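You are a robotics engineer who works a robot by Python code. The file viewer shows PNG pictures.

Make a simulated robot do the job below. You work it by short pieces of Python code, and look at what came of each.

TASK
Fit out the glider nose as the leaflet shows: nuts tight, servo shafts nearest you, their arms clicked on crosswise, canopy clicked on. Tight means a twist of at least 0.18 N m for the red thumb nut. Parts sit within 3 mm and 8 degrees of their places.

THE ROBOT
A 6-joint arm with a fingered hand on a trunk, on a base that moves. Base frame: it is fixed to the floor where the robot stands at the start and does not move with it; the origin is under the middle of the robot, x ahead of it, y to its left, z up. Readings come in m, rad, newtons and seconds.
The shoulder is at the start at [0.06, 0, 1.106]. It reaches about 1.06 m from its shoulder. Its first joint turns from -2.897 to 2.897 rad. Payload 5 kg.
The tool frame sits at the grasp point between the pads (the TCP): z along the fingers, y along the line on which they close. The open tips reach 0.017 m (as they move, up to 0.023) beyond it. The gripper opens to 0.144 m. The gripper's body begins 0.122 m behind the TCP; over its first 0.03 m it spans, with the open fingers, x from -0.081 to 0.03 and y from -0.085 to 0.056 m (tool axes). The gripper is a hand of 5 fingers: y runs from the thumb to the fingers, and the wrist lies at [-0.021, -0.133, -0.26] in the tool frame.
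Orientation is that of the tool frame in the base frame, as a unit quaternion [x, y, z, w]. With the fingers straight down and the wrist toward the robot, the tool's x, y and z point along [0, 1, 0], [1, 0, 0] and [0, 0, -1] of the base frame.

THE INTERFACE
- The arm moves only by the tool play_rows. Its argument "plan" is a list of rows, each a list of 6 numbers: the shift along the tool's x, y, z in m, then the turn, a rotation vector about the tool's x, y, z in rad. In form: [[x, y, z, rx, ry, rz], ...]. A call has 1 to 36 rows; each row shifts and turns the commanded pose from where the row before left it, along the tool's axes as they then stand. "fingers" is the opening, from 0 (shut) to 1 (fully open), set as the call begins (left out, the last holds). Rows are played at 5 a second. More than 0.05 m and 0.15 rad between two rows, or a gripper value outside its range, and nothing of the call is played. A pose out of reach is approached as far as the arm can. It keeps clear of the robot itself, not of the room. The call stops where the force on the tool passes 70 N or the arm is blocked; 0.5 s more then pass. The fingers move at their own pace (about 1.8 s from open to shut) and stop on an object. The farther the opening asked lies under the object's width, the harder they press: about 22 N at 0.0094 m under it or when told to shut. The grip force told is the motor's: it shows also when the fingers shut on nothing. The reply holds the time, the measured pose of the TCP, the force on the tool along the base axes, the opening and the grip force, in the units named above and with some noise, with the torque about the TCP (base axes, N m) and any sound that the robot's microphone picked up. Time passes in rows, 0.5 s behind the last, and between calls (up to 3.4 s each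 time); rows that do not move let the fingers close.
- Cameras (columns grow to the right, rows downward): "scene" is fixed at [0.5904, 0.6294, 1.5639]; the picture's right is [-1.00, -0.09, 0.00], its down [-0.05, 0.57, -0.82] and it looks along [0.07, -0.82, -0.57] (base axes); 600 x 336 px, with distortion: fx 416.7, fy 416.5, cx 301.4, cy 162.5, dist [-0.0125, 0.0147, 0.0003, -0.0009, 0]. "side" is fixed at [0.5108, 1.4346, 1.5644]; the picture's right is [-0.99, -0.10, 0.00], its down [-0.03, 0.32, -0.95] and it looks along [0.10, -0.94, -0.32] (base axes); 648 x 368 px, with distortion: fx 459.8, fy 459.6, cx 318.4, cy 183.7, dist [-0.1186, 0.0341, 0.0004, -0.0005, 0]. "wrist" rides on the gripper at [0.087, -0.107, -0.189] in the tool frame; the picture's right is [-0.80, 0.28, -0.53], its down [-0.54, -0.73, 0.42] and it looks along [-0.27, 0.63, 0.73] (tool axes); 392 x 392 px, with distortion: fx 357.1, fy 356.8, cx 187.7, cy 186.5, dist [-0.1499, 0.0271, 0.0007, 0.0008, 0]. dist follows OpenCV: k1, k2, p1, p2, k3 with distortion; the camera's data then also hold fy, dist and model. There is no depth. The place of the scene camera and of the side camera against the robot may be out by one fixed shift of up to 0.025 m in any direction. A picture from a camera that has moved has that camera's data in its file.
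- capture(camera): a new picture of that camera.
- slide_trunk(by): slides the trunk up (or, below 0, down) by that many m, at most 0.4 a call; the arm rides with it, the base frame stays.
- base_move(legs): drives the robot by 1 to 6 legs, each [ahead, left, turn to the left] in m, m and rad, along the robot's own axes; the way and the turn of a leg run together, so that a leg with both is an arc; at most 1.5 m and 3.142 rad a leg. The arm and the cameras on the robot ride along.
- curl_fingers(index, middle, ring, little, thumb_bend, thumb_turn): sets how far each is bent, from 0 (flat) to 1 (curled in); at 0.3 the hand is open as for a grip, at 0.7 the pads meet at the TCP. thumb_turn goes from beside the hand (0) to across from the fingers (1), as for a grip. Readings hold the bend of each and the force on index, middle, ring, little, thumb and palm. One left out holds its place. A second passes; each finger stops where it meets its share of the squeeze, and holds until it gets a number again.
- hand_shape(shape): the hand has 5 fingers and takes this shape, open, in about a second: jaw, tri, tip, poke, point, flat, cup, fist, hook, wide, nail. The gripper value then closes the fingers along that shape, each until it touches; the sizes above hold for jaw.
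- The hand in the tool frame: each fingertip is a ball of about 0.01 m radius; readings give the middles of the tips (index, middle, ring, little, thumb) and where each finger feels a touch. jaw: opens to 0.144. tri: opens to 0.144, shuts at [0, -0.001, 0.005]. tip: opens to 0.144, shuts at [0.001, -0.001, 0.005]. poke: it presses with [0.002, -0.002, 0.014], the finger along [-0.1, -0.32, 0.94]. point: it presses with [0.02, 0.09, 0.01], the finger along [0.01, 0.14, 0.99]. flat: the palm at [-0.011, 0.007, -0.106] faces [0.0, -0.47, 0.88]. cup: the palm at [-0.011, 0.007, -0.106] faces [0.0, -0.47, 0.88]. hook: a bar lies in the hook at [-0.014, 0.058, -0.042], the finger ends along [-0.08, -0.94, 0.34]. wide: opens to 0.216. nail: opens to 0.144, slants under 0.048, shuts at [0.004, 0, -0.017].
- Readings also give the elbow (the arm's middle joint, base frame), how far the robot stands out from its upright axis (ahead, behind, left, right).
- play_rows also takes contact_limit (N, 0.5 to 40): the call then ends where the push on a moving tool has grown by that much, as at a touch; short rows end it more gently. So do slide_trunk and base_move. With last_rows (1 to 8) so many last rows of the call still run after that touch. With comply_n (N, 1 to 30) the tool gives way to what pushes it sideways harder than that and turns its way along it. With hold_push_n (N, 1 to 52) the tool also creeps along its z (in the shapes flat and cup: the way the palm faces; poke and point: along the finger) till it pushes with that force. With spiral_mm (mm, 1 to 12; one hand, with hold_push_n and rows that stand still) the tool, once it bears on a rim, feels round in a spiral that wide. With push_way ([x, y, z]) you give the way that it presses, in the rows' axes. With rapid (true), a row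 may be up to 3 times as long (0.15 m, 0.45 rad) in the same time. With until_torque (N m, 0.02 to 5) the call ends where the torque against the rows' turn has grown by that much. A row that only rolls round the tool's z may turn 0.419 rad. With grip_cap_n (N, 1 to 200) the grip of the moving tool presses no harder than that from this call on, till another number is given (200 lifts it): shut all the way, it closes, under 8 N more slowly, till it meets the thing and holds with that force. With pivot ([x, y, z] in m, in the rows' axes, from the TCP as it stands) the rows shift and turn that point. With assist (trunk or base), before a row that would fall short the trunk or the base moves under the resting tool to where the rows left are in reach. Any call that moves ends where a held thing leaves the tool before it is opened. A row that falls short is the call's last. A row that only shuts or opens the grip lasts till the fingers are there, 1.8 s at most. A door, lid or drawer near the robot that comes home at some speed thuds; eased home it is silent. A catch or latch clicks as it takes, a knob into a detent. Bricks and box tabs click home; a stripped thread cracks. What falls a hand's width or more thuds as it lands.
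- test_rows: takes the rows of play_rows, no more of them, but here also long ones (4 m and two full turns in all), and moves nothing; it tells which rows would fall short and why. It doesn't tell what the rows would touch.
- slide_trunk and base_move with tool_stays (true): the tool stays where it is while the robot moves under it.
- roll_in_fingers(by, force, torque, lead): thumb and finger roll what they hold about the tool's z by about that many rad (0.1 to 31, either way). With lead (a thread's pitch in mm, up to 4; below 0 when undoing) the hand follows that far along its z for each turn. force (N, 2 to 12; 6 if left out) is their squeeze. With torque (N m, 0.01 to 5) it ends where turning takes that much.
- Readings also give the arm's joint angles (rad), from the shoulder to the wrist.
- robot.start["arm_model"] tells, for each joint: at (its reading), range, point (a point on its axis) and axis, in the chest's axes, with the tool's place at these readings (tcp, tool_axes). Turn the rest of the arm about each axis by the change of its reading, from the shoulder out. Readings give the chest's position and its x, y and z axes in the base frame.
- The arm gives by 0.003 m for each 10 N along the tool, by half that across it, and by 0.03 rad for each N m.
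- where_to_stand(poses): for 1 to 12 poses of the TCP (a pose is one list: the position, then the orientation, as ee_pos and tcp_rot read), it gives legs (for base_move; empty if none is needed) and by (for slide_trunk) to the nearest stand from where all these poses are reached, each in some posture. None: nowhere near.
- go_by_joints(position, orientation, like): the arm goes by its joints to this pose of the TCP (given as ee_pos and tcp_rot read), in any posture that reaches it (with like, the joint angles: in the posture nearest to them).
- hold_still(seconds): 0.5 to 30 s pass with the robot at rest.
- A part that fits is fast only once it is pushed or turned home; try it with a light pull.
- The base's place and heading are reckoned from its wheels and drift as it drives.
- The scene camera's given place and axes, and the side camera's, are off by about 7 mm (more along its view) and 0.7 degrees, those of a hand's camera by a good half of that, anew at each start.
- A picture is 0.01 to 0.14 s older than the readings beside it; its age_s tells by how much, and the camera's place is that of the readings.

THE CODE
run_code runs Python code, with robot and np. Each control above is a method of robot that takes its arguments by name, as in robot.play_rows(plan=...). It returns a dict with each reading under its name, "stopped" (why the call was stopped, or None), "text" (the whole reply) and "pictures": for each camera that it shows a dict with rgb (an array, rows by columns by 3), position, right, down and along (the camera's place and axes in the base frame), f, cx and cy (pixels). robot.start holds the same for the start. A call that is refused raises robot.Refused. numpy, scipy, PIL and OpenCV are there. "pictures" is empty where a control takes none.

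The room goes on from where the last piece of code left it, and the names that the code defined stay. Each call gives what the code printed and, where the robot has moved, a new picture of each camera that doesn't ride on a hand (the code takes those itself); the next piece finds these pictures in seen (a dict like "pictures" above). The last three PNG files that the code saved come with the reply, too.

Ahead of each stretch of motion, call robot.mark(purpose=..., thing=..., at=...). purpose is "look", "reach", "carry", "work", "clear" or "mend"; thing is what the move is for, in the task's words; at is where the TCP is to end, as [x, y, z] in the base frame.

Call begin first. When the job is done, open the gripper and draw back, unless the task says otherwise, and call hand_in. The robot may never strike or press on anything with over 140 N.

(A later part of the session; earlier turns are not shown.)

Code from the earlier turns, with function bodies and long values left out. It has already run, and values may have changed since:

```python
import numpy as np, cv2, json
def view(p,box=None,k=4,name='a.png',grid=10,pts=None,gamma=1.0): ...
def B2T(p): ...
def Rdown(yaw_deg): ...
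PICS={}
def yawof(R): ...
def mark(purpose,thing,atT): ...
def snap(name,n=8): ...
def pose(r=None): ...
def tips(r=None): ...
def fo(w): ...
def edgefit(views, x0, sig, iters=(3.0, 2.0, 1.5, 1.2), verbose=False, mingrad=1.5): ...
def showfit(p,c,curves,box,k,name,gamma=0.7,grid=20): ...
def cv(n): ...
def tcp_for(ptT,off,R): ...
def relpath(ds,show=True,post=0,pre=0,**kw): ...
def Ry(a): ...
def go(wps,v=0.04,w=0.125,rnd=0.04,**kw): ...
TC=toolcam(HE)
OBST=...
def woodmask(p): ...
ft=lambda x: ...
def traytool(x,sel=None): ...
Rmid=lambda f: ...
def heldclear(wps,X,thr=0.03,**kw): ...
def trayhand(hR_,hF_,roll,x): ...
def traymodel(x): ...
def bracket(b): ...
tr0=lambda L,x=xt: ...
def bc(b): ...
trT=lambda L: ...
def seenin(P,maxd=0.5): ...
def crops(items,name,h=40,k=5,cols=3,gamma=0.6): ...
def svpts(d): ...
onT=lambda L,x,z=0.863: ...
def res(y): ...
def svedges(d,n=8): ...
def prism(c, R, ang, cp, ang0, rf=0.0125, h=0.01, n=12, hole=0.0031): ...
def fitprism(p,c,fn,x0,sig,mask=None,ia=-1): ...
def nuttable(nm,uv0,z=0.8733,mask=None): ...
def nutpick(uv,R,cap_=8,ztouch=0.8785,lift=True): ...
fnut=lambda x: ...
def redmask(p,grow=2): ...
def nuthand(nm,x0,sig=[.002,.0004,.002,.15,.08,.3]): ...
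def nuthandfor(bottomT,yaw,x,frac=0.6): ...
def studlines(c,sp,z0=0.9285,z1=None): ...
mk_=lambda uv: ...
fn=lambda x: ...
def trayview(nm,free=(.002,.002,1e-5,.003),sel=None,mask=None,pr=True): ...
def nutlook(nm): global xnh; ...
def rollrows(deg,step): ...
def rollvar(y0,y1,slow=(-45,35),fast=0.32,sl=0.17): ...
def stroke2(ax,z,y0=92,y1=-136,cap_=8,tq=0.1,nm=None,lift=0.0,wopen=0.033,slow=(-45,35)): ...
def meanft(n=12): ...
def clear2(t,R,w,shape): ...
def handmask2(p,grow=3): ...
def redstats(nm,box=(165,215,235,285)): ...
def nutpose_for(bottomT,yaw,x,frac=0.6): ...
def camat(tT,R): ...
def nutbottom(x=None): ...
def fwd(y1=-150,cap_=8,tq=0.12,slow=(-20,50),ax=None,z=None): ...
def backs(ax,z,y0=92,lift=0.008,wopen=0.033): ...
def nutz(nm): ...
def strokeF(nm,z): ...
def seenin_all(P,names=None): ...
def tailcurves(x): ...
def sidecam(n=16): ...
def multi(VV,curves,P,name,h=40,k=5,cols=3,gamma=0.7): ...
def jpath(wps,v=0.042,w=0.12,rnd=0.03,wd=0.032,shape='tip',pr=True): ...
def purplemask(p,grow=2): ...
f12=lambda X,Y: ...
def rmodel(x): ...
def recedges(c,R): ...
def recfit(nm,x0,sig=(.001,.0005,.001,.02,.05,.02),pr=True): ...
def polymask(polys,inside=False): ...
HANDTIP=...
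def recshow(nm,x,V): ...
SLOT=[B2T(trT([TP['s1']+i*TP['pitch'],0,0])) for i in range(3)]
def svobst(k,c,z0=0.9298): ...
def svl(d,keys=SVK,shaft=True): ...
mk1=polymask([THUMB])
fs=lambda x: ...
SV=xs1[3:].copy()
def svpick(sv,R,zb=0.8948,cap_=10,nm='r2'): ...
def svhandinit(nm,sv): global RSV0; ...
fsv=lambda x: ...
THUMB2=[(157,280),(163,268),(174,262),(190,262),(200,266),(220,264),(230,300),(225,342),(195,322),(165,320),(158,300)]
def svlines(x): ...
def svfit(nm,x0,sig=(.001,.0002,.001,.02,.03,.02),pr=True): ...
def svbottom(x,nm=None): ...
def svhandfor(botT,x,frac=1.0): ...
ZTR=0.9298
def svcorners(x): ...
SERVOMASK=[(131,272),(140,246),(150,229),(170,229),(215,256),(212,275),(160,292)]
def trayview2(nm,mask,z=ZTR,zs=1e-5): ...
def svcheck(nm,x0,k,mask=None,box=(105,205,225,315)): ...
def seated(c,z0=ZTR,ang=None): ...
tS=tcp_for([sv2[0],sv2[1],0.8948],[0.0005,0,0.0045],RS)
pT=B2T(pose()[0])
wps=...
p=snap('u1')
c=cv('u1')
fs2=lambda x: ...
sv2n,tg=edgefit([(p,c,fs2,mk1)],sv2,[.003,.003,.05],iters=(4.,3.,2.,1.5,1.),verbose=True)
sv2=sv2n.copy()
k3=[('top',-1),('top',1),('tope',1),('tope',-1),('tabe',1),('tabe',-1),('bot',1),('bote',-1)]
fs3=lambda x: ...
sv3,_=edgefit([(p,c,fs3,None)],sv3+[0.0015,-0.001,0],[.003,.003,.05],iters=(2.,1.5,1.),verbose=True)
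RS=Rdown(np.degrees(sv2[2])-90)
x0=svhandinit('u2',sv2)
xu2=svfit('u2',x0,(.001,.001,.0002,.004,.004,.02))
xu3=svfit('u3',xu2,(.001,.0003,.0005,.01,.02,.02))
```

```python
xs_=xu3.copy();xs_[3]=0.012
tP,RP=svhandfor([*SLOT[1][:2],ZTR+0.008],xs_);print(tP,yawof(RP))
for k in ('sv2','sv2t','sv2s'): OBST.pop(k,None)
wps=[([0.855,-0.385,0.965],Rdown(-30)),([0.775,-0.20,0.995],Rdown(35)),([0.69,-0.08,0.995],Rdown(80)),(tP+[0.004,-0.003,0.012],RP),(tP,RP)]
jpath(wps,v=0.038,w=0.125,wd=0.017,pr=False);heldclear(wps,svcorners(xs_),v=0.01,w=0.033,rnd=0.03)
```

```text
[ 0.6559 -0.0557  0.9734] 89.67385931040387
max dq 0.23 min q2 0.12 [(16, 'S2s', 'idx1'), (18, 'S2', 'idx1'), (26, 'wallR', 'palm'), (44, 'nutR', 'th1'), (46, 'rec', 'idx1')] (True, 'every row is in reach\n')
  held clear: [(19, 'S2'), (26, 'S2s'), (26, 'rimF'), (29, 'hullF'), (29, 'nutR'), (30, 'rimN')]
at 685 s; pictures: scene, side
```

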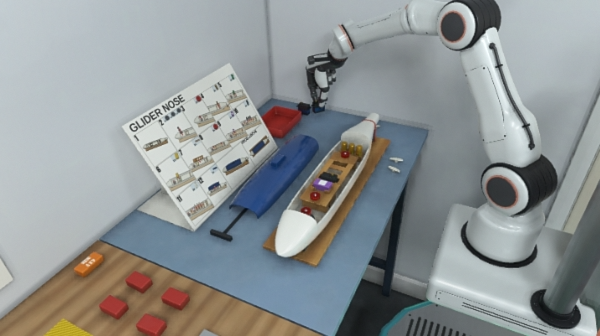

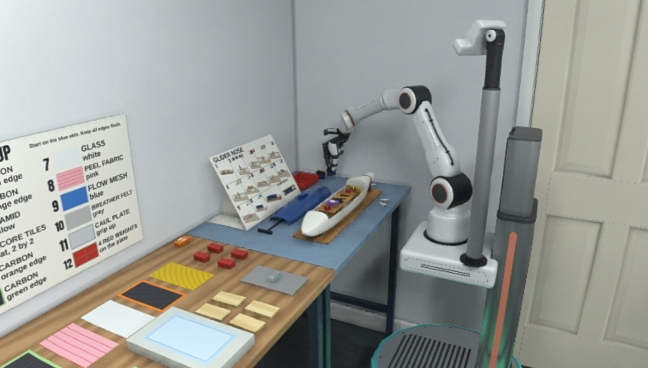

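```python
r=go(wps,v=0.038,w=0.125,rnd=0.03);tips();p=snap('u4')
mk3=polymask([HANDTIP,SERVOMASK,THUMB2,[(135,228),(150,190),(215,190),(215,256),(160,240)]])
xu4,b,sl=svcheck('u4',xu3,1)
b,rv=svbottom(xs_);print(((b-sl)*1000).round(1),rv.round(3))
```

```text
t690.3 T [ 0.6569 -0.056   0.9725] yaw 89.4 z [-0.003  0.01 ] F [-0.  -0.5 -0.4] Tq [0.   0.   0.01] w 0.0168 gf 9.7 ff [9.3, 0.1, 0.0, 0.1, 9.3, 0.0] 
    ['touch: [[0.001, 0.009, 0.0048], -, -, -, [0.001, -0.0092, 0.0039]]']
tips [0.0009, 0.0171, 0.0066] [0.0003, -0.0192, 0.0041] mid [-0.0118, -0.0029, -0.084]
fit [ 0.0001 -0.0006  0.0026  0.0379 -0.0051  0.0096] sd [0.0001 0.0002 0.0003 0.0049 0.0055 0.0061] n 50 med px 0.19080811016312077
bottom [ 0.6567 -0.0575  0.9371] rot [-0.028  0.003 -0.009] slot [ 0.6559 -0.0554  0.9298] off mm [ 0.8 -2.1  7.3]
[ 1.  -1.2  7.2] [-0.002  0.002 -0.005]
at 690 s; pictures: scene, side, a.png
```

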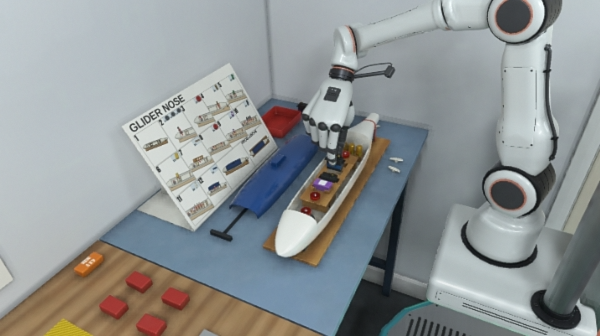

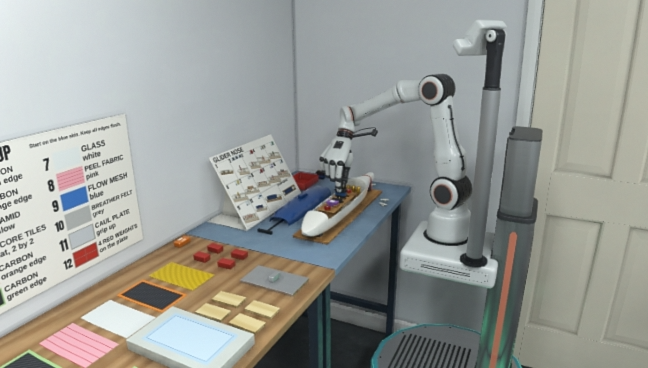

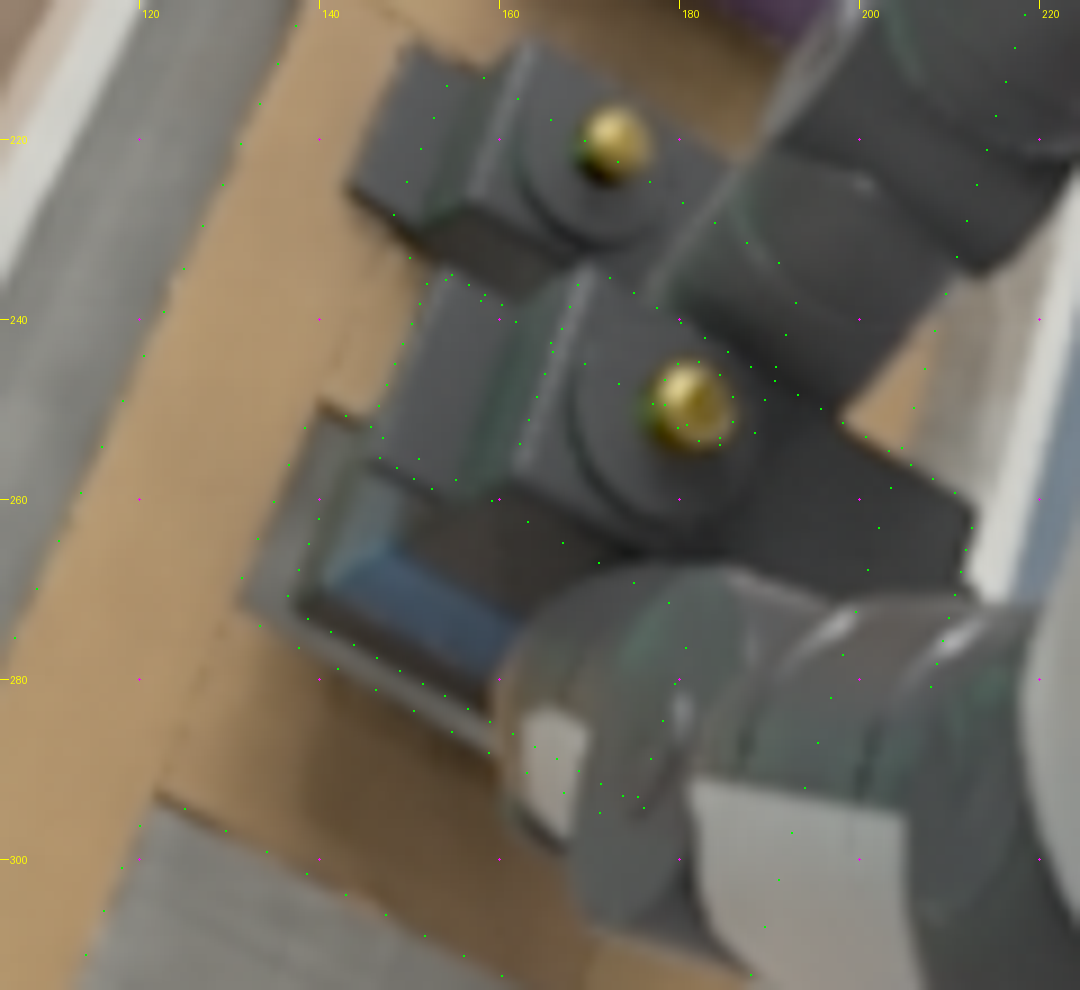

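```python
r=relpath([[-0.0009,0.0012,-0.002],[0,0,-0.0025]],show=False);b,rv=svbottom(xs_);e=b-sl;print((e*1000).round(1))
cx=-e[:2]*0.7*(np.abs(e[:2])>0.0005)
r=relpath([[cx[0],cx[1],-0.001],[0,0,-0.002],[0,0,-0.002],[0,0,-0.002]],contact_limit=2.5);tips();snap('u5')
b,rv=svbottom(xs_);print(((b-sl)*1000).round(1))
view(PICS['u5'],(105,205,225,315),8,'b.png',grid=10,gamma=0.6)
```

```text
[-0.5  0.4  2.8]
t692.3 T [ 0.6554 -0.0549  0.9604] yaw 89.4 z [-0.003  0.01 ] F [ 0.4  0.5 -0.3] Tq [ 0.05  0.04 -0.02] w 0.0168 gf 9.8 ff [9.7, 0.0, 0.1, 0.0, 8.8, 0.0] 
    ['touch: [[0.0007, 0.0092, 0.0054], -, -, -, [0.0004, -0.0098, 0.0036]]']
tips [0.0009, 0.0171, 0.0066] [0.0003, -0.0192, 0.0041] mid [-0.0118, -0.0029, -0.084]
[-0.5 -0.1 -5. ]
at 692 s; pictures: scene, side, b.png
```

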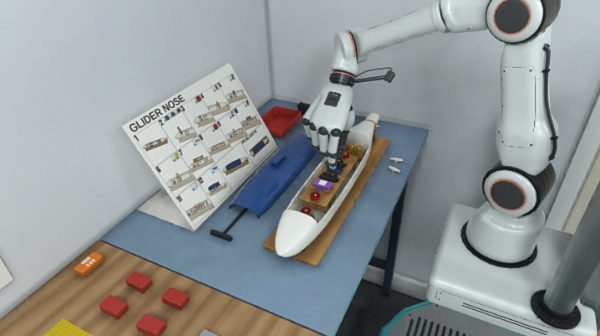

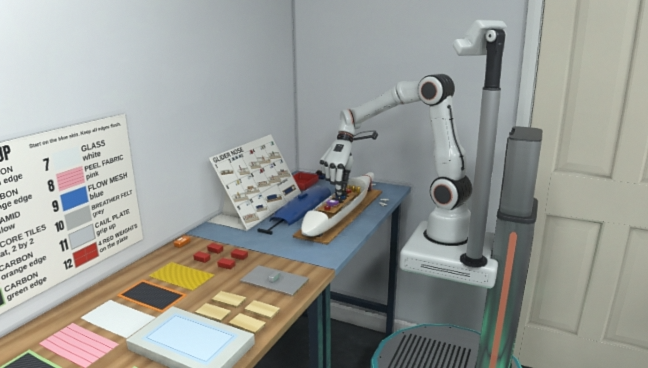

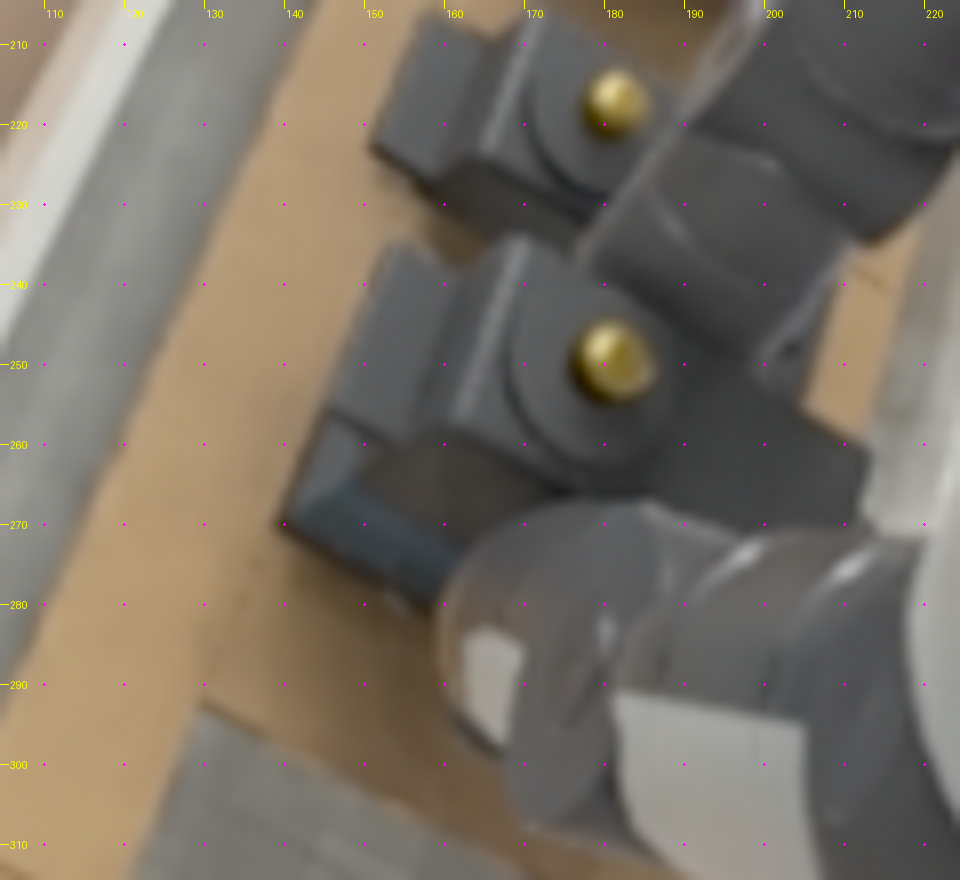

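```python
dz=B2T(pose()[0])[2]-0.9525
r=relpath([[0.0002,-0.0002,-dz/4]]+[[0,0,-dz/4]]*3,contact_limit=2.5);tips();snap('u6')
pT=B2T(pose()[0]);mark('clear','servo',pT+[0,0,0.02])
r=relpath([[0,-0.0008,0.0],[0,0,0.001],[0,0,0.005],[0,0,0.012]],fingers=fo(0.022));p=snap('u7')
showfit(p,cv('u7'),seated(sl)+seated(sl+[0,0.0379,0]),(105,195,225,305),9,'a.png',gamma=0.65)
```

```text
t693.4 T [ 0.6554 -0.0548  0.9531] yaw 89.4 z [-0.002  0.01 ] F [-0.3 -0.   0. ] Tq [ 0.01 -0.01 -0.02] w 0.0168 gf 10.0 ff [9.3, 0.0, 0.1, 0.1, 9.3, 0.0] 
    ['touch: [[0.0009, 0.0094, 0.0052], -, -, -, [-0.0003, -0.0101, 0.0042]]']
tips [0.0009, 0.0171, 0.0066] [0.0003, -0.0192, 0.0041] mid [-0.0118, -0.0029, -0.084]
t695.1 T [ 0.6567 -0.0547  0.9702] yaw 89.4 z [-0.001  0.01 ] F [0.3 0.2 0.1] Tq [ 0.   -0.04  0.02] w 0.0207 gf 0.0 ff [0.0, 0.0, 0.0, 0.0, 0.0, 0.0]
at 695 s; pictures: scene, side, a.png
```

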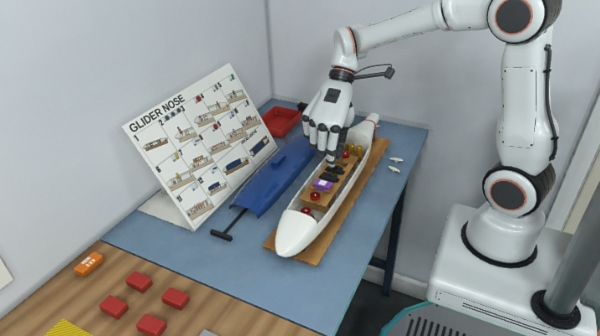

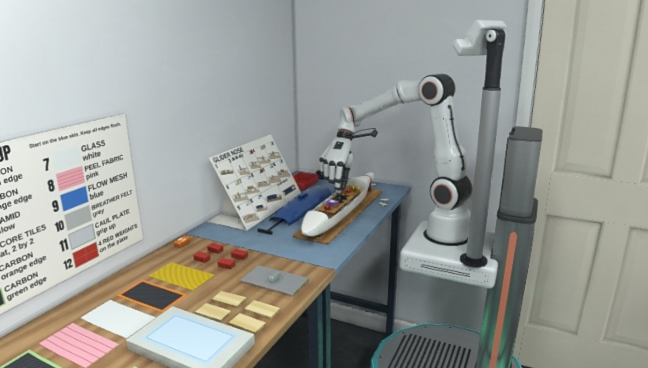

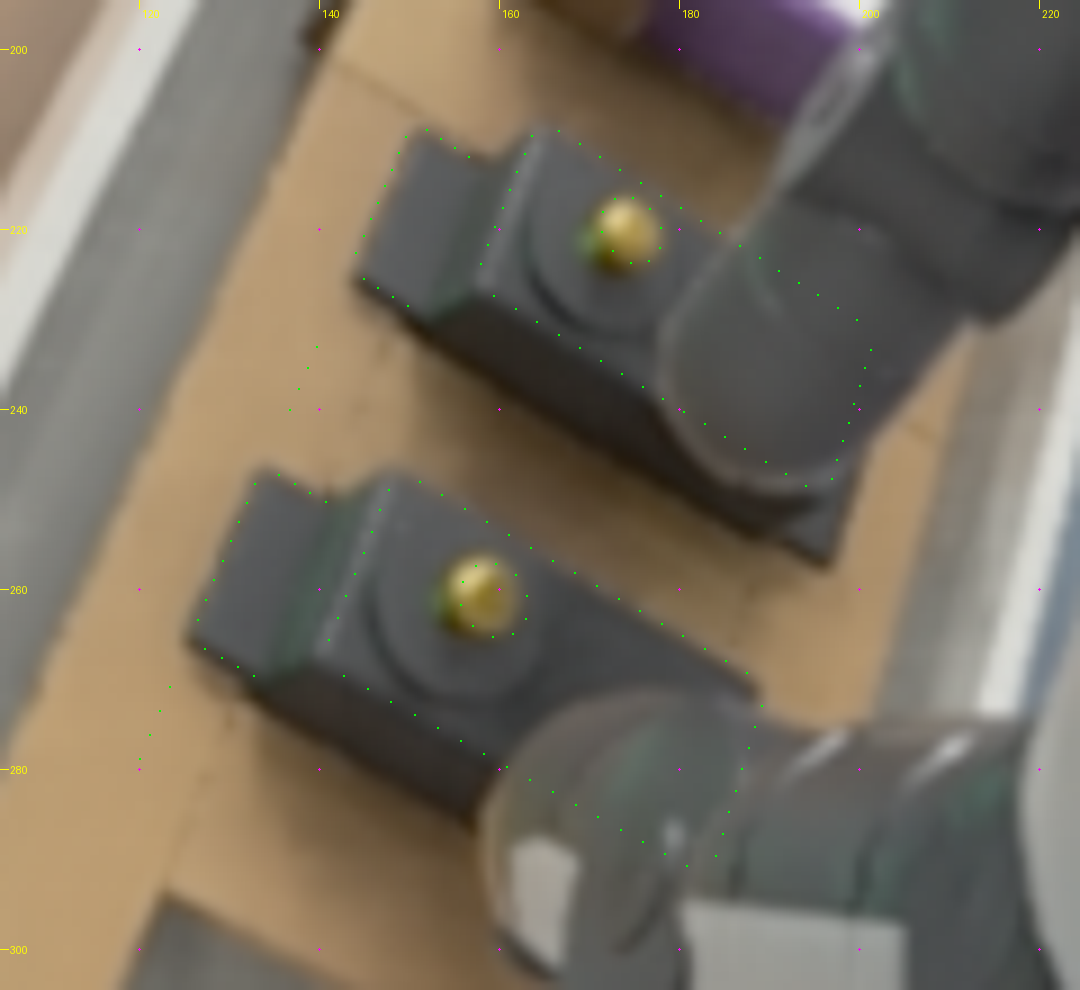

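```python
svobst(1,SLOT[1])
RS=Rdown(np.degrees(sv3[2])-90);tS=tcp_for([sv3[0],sv3[1],0.8955],[0.0005,0,0.0045],RS);pT=B2T(pose()[0])
print([o for o in clear2(tS,RS,0.028,'tip') if not o[1].startswith('sv3')][:5])
wps=[(pT+[0.008,-0.008,0.016],Rdown(84)),([0.78,-0.20,0.995],Rdown(10)),([0.90,-0.385,0.972],Rdown(-75)),(tS+[0,0,0.038],RS)]
jpath(wps,v=0.042,w=0.135,wd=0.028)
```

```text
[(6, 'redbox', 'th1'), (27, 'wallR', 'idx2'), (59, 'wallB', 'cam'), (67, 'table', 'curl'), (103, 'leaflet', 'wrist')]
[ 0.6629 -0.0611  0.981 ] 85 [ 0.31  0.1   1.89  0.15  1.63 -2.5 ] 0.07 [(25, 'S1', 'idx1'), (25, 'S1s', 'idx1')]
[ 0.6746 -0.0745  0.987 ] 78 [ 0.34  0.09  1.89  0.2   1.57 -2.39] 0.11 [(30, 'S1', 'idx1'), (34, 'S1s', 'idx1')]
[ 0.6864 -0.0886  0.9879] 70 [ 0.37  0.09  1.89  0.25  1.5  -2.28] 0.11 [(35, 'S1', 'idx1'), (37, 'nutR', 'th1')]
[ 0.6982 -0.1026  0.9888] 62 [ 0.4   0.08  1.9   0.29  1.42 -2.17] 0.11 [(40, 'nutR', 'th1'), (42, 'studR', 'th1')]
[ 0.7103 -0.117   0.9897] 55 [ 0.42  0.08  1.9   0.34  1.33 -2.05] 0.12 [(45, 'hullF', 'th1'), (45, 'nutR', 'th1')]
[ 0.7221 -0.1311  0.9906] 47 [ 0.43  0.08  1.9   0.37  1.25 -1.93] 0.12 [(46, 'hullF', 'th1'), (46, 'slug1', 'th1')]
[ 0.7339 -0.1451  0.9915] 40 [ 0.44  0.07  1.9   0.39  1.16 -1.8 ] 0.13 [(47, 'hullF', 'th1'), (47, 'slug1', 'th1')]
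[ 0.7458 -0.1592  0.9924] 32 [ 0.44  0.07  1.9   0.41  1.07 -1.65] 0.14 [(45, 'hoodR1', 'th1'), (51, 'hullF', 'th1')]
[ 0.7576 -0.1733  0.9933] 24 [ 0.44  0.07  1.9   0.41  0.98 -1.5 ] 0.15 [(44, 'hoodR1', 'th1'), (55, 'hullF', 'th1')]
[ 0.7694 -0.1874  0.9942] 17 [ 0.43  0.08  1.89  0.39  0.89 -1.33] 0.17 [(47, 'hoodR1', 'th1'), (62, 'hullF', 'th1')]
[ 0.7809 -0.202   0.9944] 9 [ 0.43  0.09  1.88  0.34  0.8  -1.14] 0.19 [(53, 'hoodR1', 'th1'), (68, 'hullF', 'th1')]
[ 0.7918 -0.2182  0.9927] 2 [ 0.42  0.1   1.86  0.27  0.73 -0.94] 0.2 [(61, 'hoodR1', 'th1'), (73, 'canopy', 'idx1')]
[ 0.8027 -0.235   0.9906] -6 [ 0.41  0.12  1.84  0.16  0.67 -0.7 ] 0.23 [(70, 'hoodR1', 'th1'), (71, 'canopy', 'idx1')]
[ 0.8134 -0.2516  0.9886] -14 [ 0.4   0.15  1.81  0.03  0.63 -0.45] 0.25 [(70, 'canopy', 'th1'), (78, 'hoodR1', 'th1')]
[ 0.8242 -0.2681  0.9865] -21 [ 0.38  0.19  1.78 -0.14  0.62 -0.18] 0.26 [(70, 'canopy', 'th1'), (87, 'canopy2', 'th1')]
[ 0.8349 -0.2846  0.9845] -29 [ 0.37  0.23  1.73 -0.31  0.63  0.07] 0.26 [(73, 'canopy', 'th1'), (90, 'canopy2', 'th1')]
[ 0.8456 -0.3011  0.9824] -36 [ 0.36  0.27  1.68 -0.48  0.68  0.3 ] 0.23 [(78, 'canopy', 'th1'), (84, 'redbox', 'idx1')]
[ 0.8563 -0.3176  0.9804] -44 [ 0.35  0.33  1.61 -0.61  0.75  0.49] 0.19 [(78, 'redbox', 'idx1'), (85, 'canopy', 'th1')]
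[ 0.867  -0.3341  0.9783] -52 [ 0.34  0.39  1.53 -0.72  0.84  0.64] 0.15 [(73, 'redbox', 'idx1'), (93, 'sv3', 'idx1')]
[ 0.8779 -0.351   0.9762] -59 [ 0.33  0.46  1.43 -0.82  0.95  0.75] 0.12 [(68, 'redbox', 'idx1'), (78, 'sv3', 'idx1')]
[ 0.8886 -0.3675  0.9742] -67 [ 0.33  0.54  1.32 -0.89  1.07  0.83] 0.12 [(63, 'redbox', 'idx1'), (66, 'sv3', 'idx1')]
[ 0.8999 -0.3848  0.9699] -75 [ 0.33  0.63  1.18 -0.95  1.2   0.89] 0.14 [(56, 'sv3', 'idx1'), (57, 'wallR', 'curlP')]
[ 0.9137 -0.4056  0.9564] -82 [ 0.33  0.76  1.01 -1.01  1.34  0.93] 0.17 [(39, 'sv3s', 'idx1'), (42, 'sv3', 'idx1')]
[ 0.9247 -0.4222  0.9438] -88 [ 0.34  0.88  0.84 -1.06  1.46  0.93] 0.17 [(28, 'sv3s', 'idx1'), (30, 'sv3', 'idx1')]
[ 0.9297 -0.4298  0.938 ] -90 [ 0.34  0.94  0.74 -1.08  1.52  0.92] 0.1 [(25, 'sv3s', 'th1'), (27, 'sv3', 'th1')]
max dq 0.26 min q2 0.07 [(25, 'S1', 'idx1'), (25, 'S1s', 'idx1'), (25, 'S2', 'idx1'), (25, 'S2s', 'idx1'), (25, 'sv3s', 'th1')] (True, 'every row is in reach\n')
at 695 s; pictures: scene, side
```

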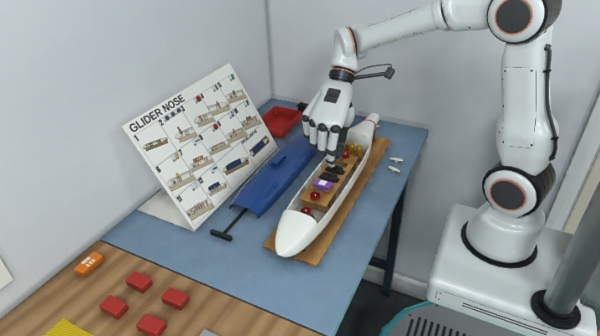

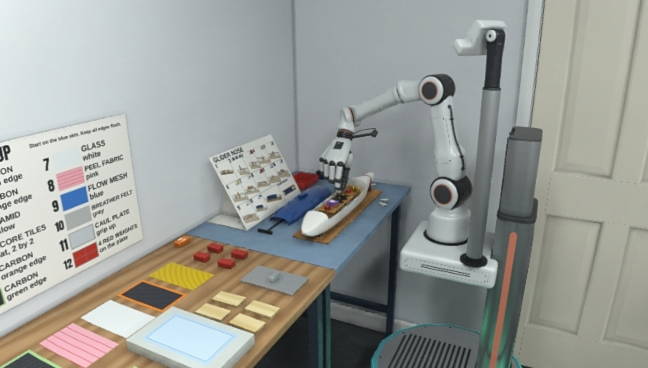

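```python
mark('reach','servo',tS)
r=go(wps,v=0.042,w=0.135,rnd=0.03,fingers=fo(0.028));p=snap('v1');c=cv('v1')
sv3n,tg=edgefit([(p,c,fs2,mk1)],sv3,[.003,.003,.05],iters=(4.,3.,2.,1.5,1.),verbose=True);print(np.degrees(sv3n[2]))
showfit(p,c,fs2(sv3n),(80,200,230,350),7,'a.png',gamma=0.6)
```

```text
t700.8 T [ 0.9305 -0.4325  0.9354] yaw -90.5 z [0.    0.002] F [-0.1 -0.4  0.1] Tq [-0.02 -0.03  0.  ] w 0.0245 gf 0.0 ff [0.0, 0.0, 0.1, 0.0, 0.0, 0.0] 
fit [ 0.9312 -0.4297 -0.0218] sd [0.0001 0.0001 0.0053] n 67 med px 0.25983325191183354
-1.249585482165477
at 701 s; pictures: scene, side, a.png
```

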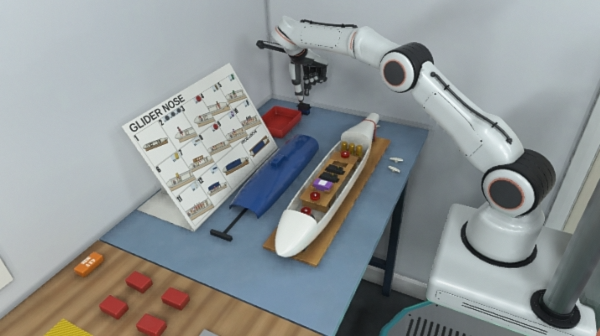

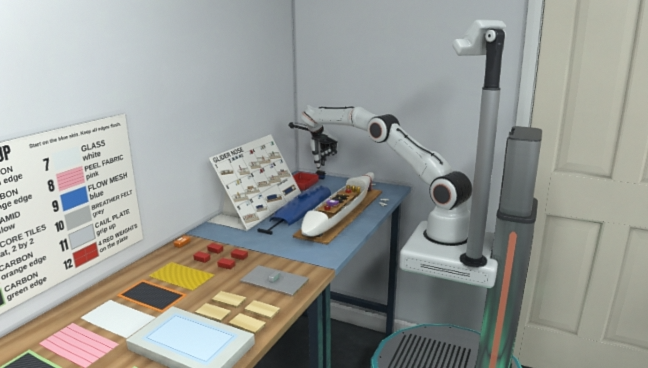

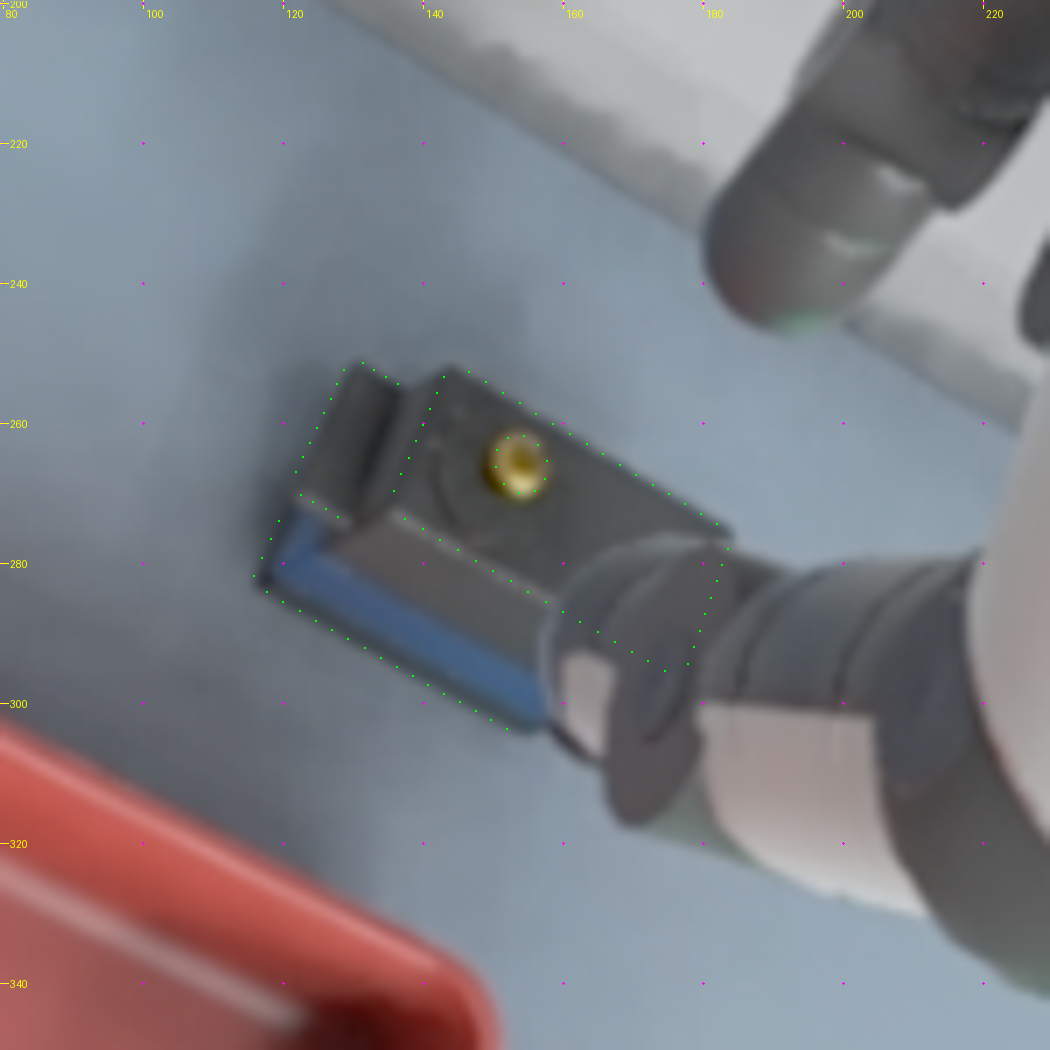

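```python
tips();sv3=sv3n.copy();RS=Rdown(-90.8)
r=svpick(sv3,RS,zb=0.8955,nm='v2')
mark('carry','servo',[*SLOT[0][:2],0.956])
r=relpath([[0,0,0.004],[0,0,0.010],[-0.001,0.0,0.016]]);tips();snap('v3')
x0=svhandinit('v2',sv3);print(x0)
xv2_=svfit('v2',x0,(.001,.001,.0002,.004,.004,.02));xv3=svfit('v3',xv2_,(.001,.0003,.0005,.01,.02,.02))
showfit(PICS['v3'],TC,svlines(xv3),(125,225,220,295),11,'a.png',gamma=0.6)
xs_=xv3.copy();xs_[3]=0.012
tP,RP=svhandfor([*SLOT[0][:2],ZTR+0.008],xs_);print(tP,yawof(RP))
for k in ('sv3','sv3t','sv3s'): OBST.pop(k,None)
wps=[([0.915,-0.41,0.965],Rdown(-82)),([0.79,-0.22,0.998],Rdown(10)),([0.69,-0.11,0.998],Rdown(78)),(tP+[0.003,0,0.014],RP),(tP,RP)]
jpath(wps,v=0.038,w=0.13,wd=0.017,pr=False);heldclear(wps,svcorners(xs_),v=0.01,w=0.034,rnd=0.03)
```

```text
tips [0.0, 0.023, 0.0066] [0.0001, -0.025, 0.0046] mid [-0.0118, -0.005, -0.0663]
err [ 0.0003  0.0002 -0.0016]
t704.5 T [ 0.9298 -0.4291  0.9005] yaw -90.9 z [-0.001  0.003] F [-0.5  0.3  0.7] Tq [ 0.04  0.03 -0.01] w 0.0128 gf 10.2 ff [9.8, 0.0, 0.0, 0.0, 9.8, 0.0] 
    ['mean force: [-0.03, -0.36, -0.01]', 'touch: [[0.0014, 0.0092, 0.0069], -, -, -, [0.0014, -0.0107, 0.0039]]']
tips [0.0019, 0.0153, 0.0057] [-0.0001, -0.0202, 0.0035] mid [-0.0118, -0.0051, -0.0777]
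t705.7 T [ 0.9299 -0.4281  0.9295] yaw -90.8 z [-0.003  0.004] F [-0.3  1.2 -0.1] Tq [ 0.03 -0.03  0.02] w 0.0135 gf 9.8 ff [10.0, 0.0, 0.1, 0.0, 10.1, 0.0] 
    ['touch: [[0.001, 0.0092, 0.0057], -, -, -, [0.0015, -0.0105, 0.003]]']
tips [0.0019, 0.0153, 0.0057] [-0.0001, -0.0202, 0.0035] mid [-0.0119, -0.004, -0.0826]
[0.0014 0.0006 0.0046 0.     0.     0.    ]
fit [ 0.0022  0.0005  0.0046  0.0012 -0.0006  0.0025] sd [0.0001 0.0002 0.0002 0.0034 0.0034 0.0102] n 37 med px 0.29878304772693215
fit [ 0.0019  0.0003  0.0052 -0.0022  0.0002 -0.0076] sd [0.0002 0.0002 0.0004 0.0052 0.0062 0.0104] n 39 med px 0.26768372378041977
[ 0.6581 -0.0944  0.9759] 91.07390829954657
max dq 0.26 min q2 0.12 [(18, 'S1s', 'idx1'), (20, 'S1', 'idx1'), (24, 'nutR', 'th1'), (24, 'studR', 'th1'), (34, 'wallR', 'curlP')] (True, 'every row is in reach\n')
  held clear: [(15, 'nutR'), (19, 'S1'), (23, 'hullF'), (24, 'studR'), (25, 'redbox'), (26, 'S1s'), (28, 'rimF')]
at 706 s; pictures: scene, side, a.png
```

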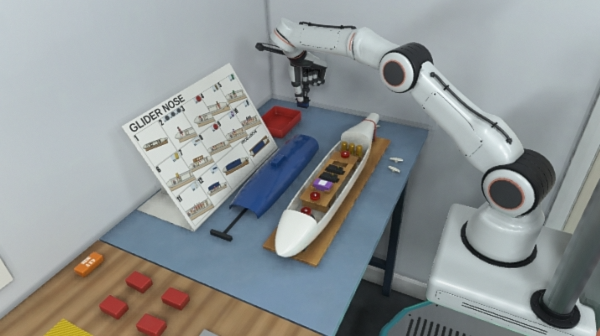

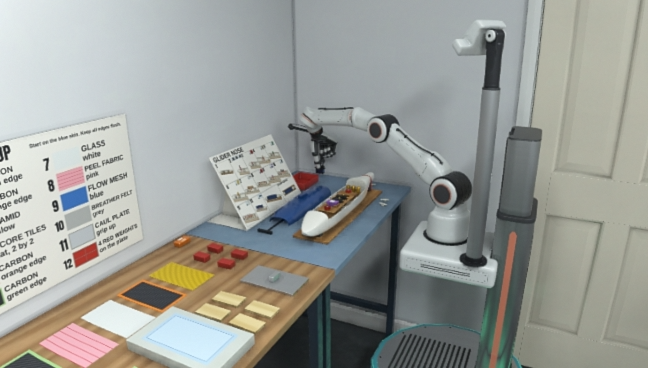

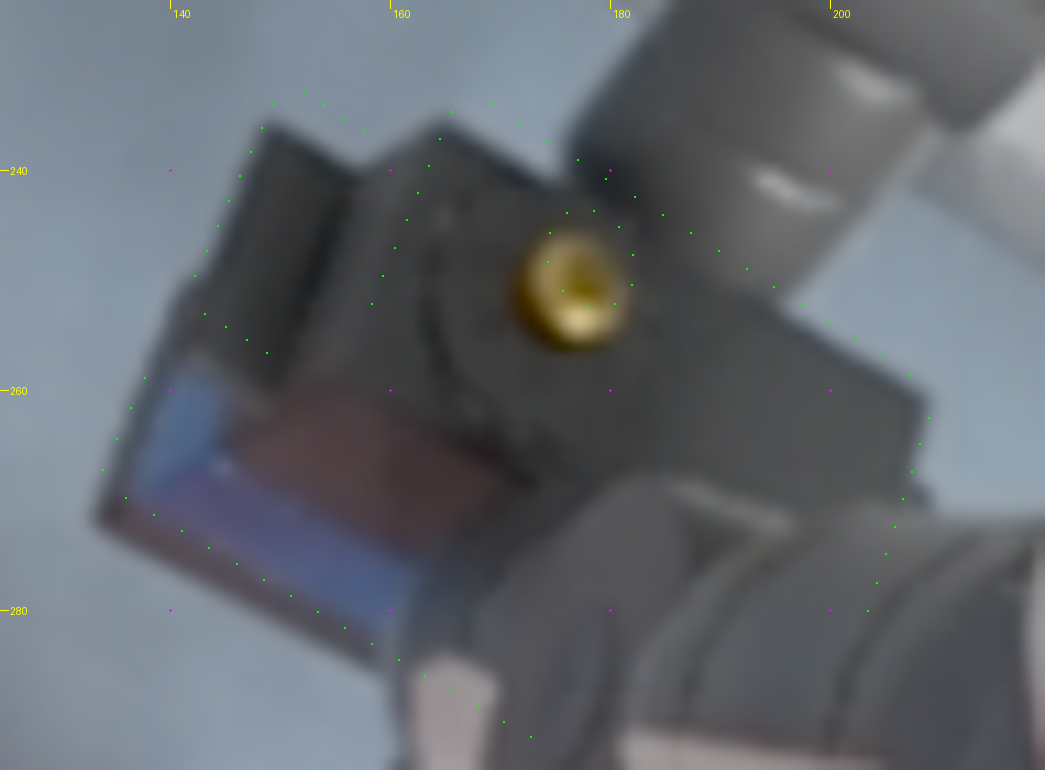

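```python
x0[1]=-0.0018
xv2_=svfit('v2',x0,(.001,.001,.0002,.004,.004,.02));xv3=svfit('v3',xv2_,(.001,.0003,.0005,.01,.02,.02))
showfit(PICS['v3'],TC,svlines(xv3),(125,225,220,295),11,'b.png',gamma=0.6)
assert abs(xv3[1]+0.0018)<0.001
xs_=xv3.copy();xs_[3]=0.012
tP,RP=svhandfor([*SLOT[0][:2],ZTR+0.008],xs_);print(tP,yawof(RP))
wps=[([0.915,-0.41,0.965],Rdown(-82)),([0.79,-0.22,0.998],Rdown(10)),([0.69,-0.11,0.998],Rdown(78)),(tP+[0.003,0,0.014],RP),(tP,RP)]
r=go(wps,v=0.038,w=0.13,rnd=0.03);tips();p=snap('v4')
mk3=polymask([HANDTIP,SERVOMASK,THUMB2,[(135,228),(150,150),(215,150),(215,256),(160,240)]])
xv4,b,sl=svcheck('v4',xv3,0)
b,rv=svbottom(xs_);print(((b-sl)*1000).round(1),rv.round(3))
```

```text
fit [ 0.0023 -0.0019  0.0046  0.0038  0.0024  0.0312] sd [0.0001 0.0001 0.0002 0.003  0.0033 0.0063] n 55 med px 0.2695974868994707
fit [ 0.0022 -0.0018  0.0044  0.0113  0.0076  0.0308] sd [0.0002 0.0002 0.0003 0.004  0.0059 0.0064] n 55 med px 0.1891792078727956
[ 0.6585 -0.0923  0.9751] 88.87078639734769
t711.3 T [ 0.6563 -0.091   0.9764] yaw 88.9 z [0.001 0.003] F [ 0.6 -0.6 -0.7] Tq [-0.02 -0.02  0.01] w 0.014 gf 10.3 ff [9.4, 0.1, 0.0, 0.0, 9.4, 0.1] 
    ['touch: [[0.0006, 0.0086, 0.0062], -, -, -, [0.001, -0.0104, 0.0041]]']
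tips [0.0011, 0.016, 0.0068] [0.0005, -0.0192, 0.0042] mid [-0.012, -0.0027, -0.0823]
fit [ 0.0026 -0.0019  0.0044  0.0251 -0.0104 -0.0008] sd [0.0001 0.0002 0.0003 0.0046 0.007  0.0066] n 49 med px 0.16547198051125303
bottom [ 0.6532 -0.0934  0.9392] rot [-0.018  0.01  -0.031] slot [ 0.6566 -0.0924  0.9298] off mm [-3.4 -1.   9.4]
[-2.3 -0.5  9.3] [-0.005 -0.008  0.   ]
at 711 s; pictures: scene, side, b.png, a.png
```

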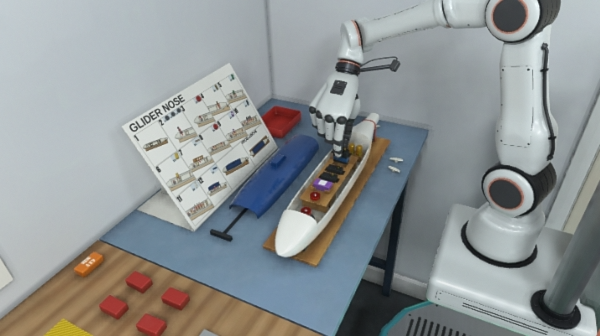

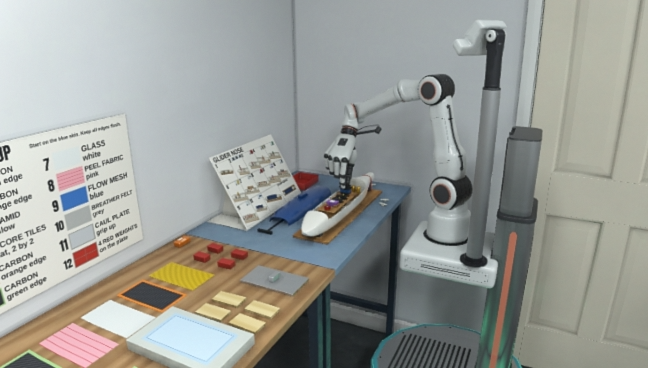

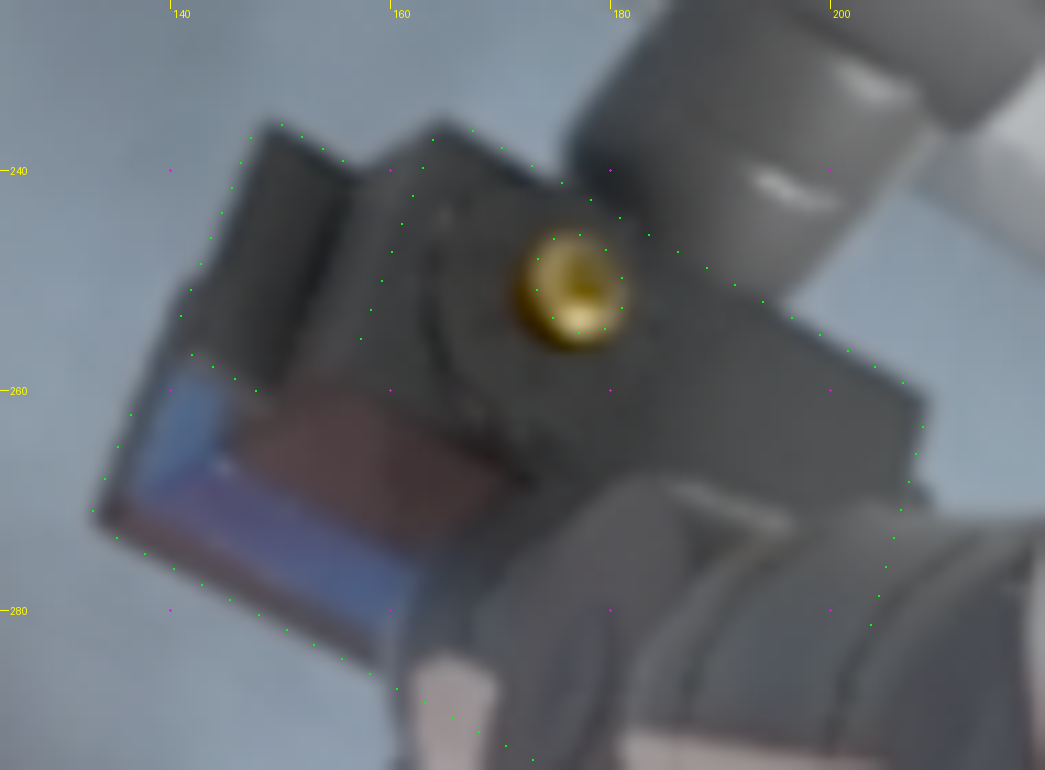

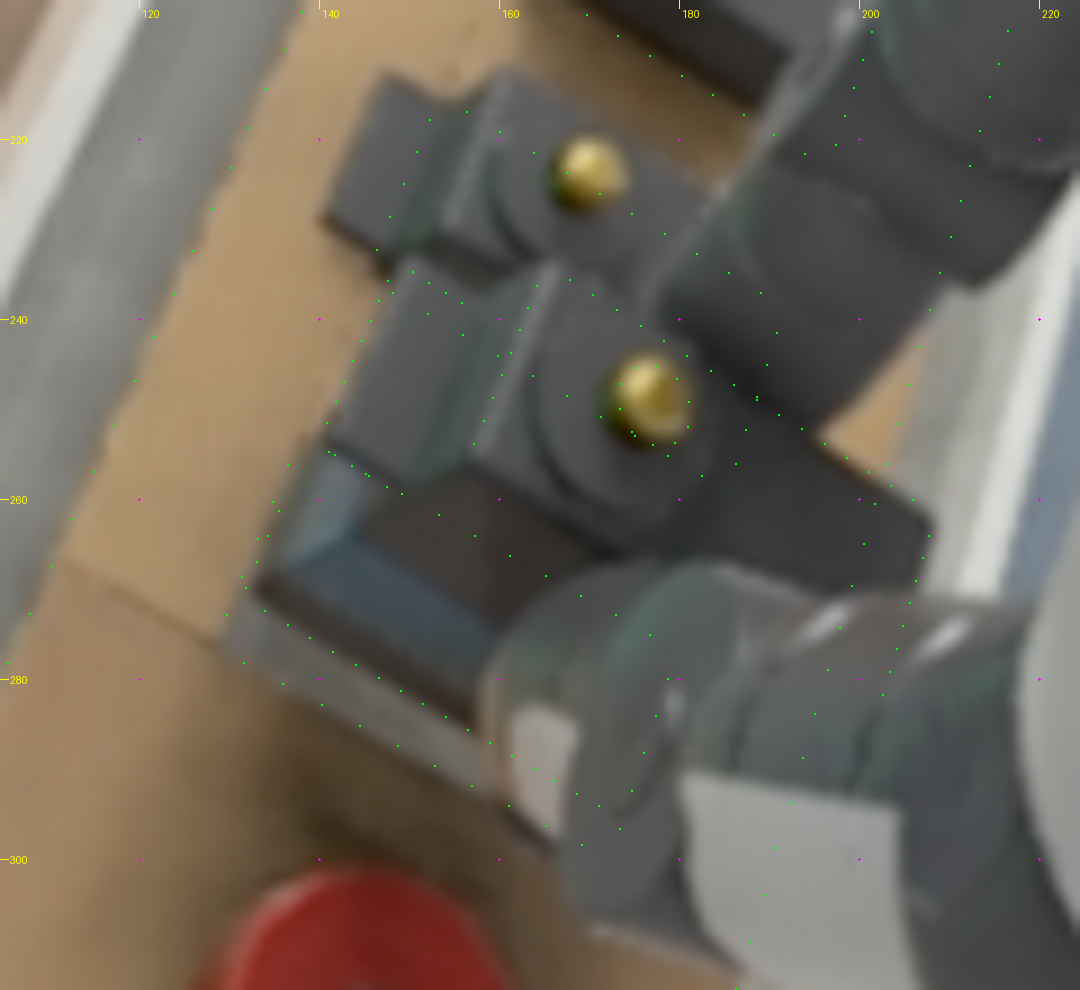

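```python
xs_=xv4.copy();xs_[3]=0.008;xs_[4]=-0.005
tP,RP=svhandfor([sl[0]-0.0004,sl[1],ZTR+0.0035],xs_);print(tP,yawof(RP))
r=go([(tP,RP)],v=0.004,w=0.02,ease=False);p=snap('v5')
xv5,b,sl=svcheck('v5',xv4,0)
xs_=xv5.copy();xs_[3]=0.008;b,rv=svbottom(xs_);e=b-sl;print((e*1000).round(1),rv.round(3))
```

```text
[ 0.6588 -0.0905  0.9706] 90.68434963894137
t712.0 T [ 0.6595 -0.0915  0.9696] yaw 90.8 z [-0.001  0.002] F [-0.6  0.5 -0.7] Tq [-0.04 -0.01  0.  ] w 0.0131 gf 10.1 ff [9.1, 0.1, 0.0, 0.0, 9.2, 0.1] 
    ['touch: [[0.001, 0.0092, 0.0055], -, -, -, [0.0, -0.0116, 0.0042]]']
fit [ 0.0019 -0.0019  0.0041  0.0369  0.0107  0.0248] sd [0.0001 0.0002 0.0003 0.0044 0.0051 0.0059] n 58 med px 0.18748981964455297
bottom [ 0.6579 -0.0944  0.9327] rot [-0.031 -0.009  0.027] slot [ 0.6571 -0.0939  0.9298] off mm [ 0.9 -0.5  2.9]
[0.8 0.4 2.9] [-0.003 -0.009  0.027]
at 712 s; pictures: scene, side, a.png
```

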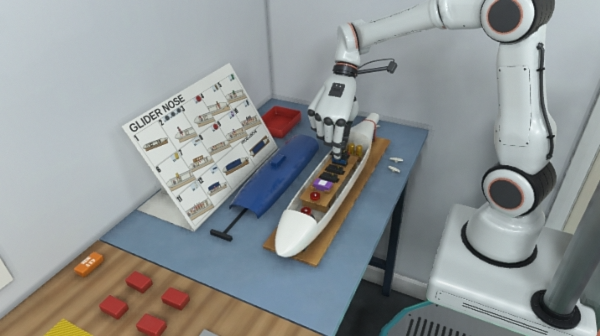

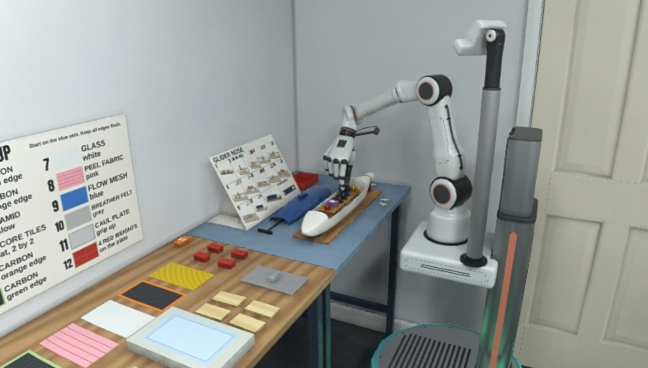

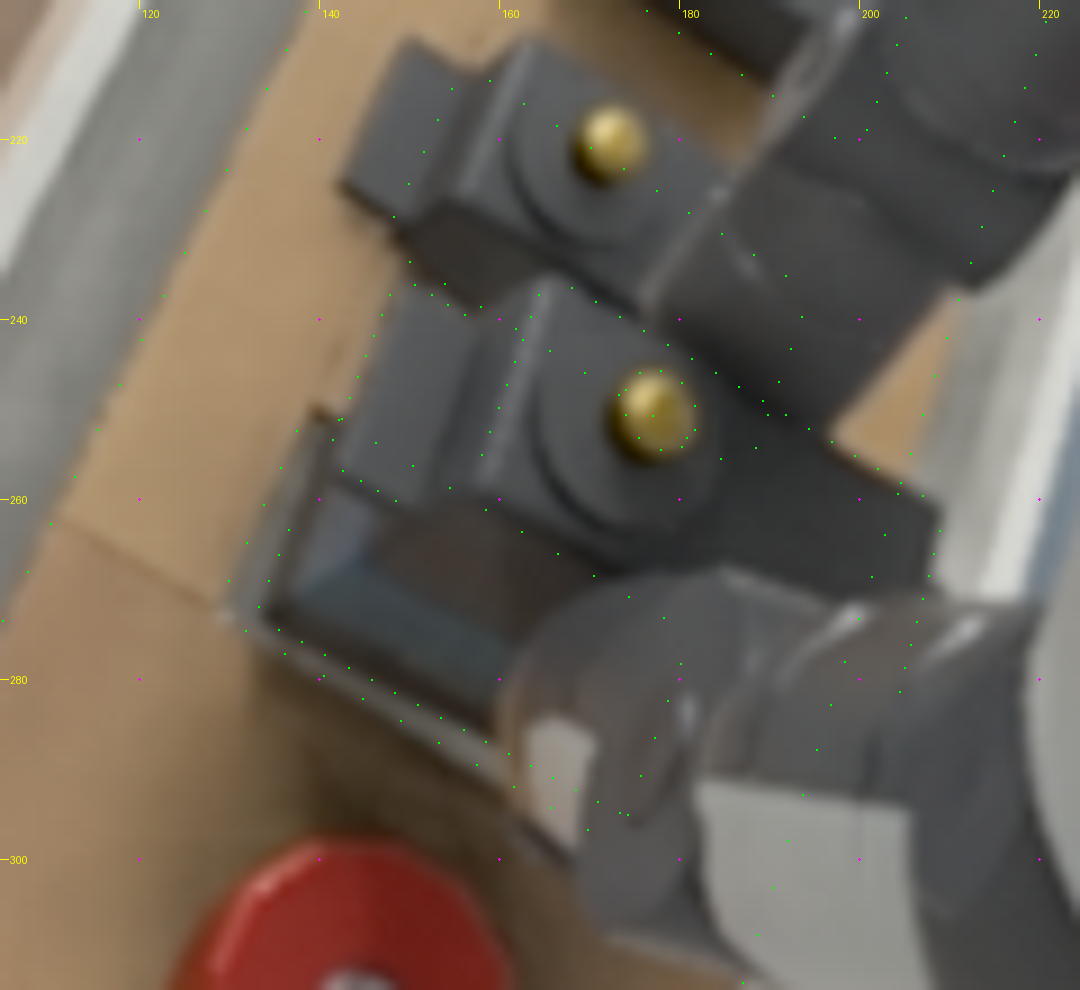

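```python
r=relpath([[-0.0008,0,-0.001],[0,0,-0.0015],[0,0,-0.0015],[0,0,-0.002],[0,0,-0.002]],contact_limit=2.5);tips();snap('v6')
b,rv=svbottom(xs_);print(((b-sl)*1000).round(1))
view(PICS['v6'],(105,205,225,315),8,'b.png',grid=10,gamma=0.6)
```

```text
t713.5 T [ 0.6593 -0.0921  0.9675] yaw 90.8 z [-0.     0.002] F [-0.   0.4  0.2] Tq [-0.   -0.02 -0.02] w 0.0125 gf 9.7 ff [9.3, 0.0, 0.0, 0.0, 9.2, 0.0] STOP:stopped in row 5: the force on the tool changed by as much as was asked; the commanded pose now lies on the row's line, as far along as the tool got
    ['touch: [[0.0012, 0.0092, 0.0058], -, -, -, [0.0001, -0.0109, 0.0035]]', "stopped in row 5: the force on the tool changed by as much as was asked; the commanded pose now lies on the row's line, as far along as the tool got"]
tips [0.0011, 0.016, 0.0068] [0.0002, -0.0203, 0.0046] mid [-0.012, -0.0027, -0.0823]
[ 0.7 -0.1  0.8]
at 713 s; pictures: scene, side, b.png
```

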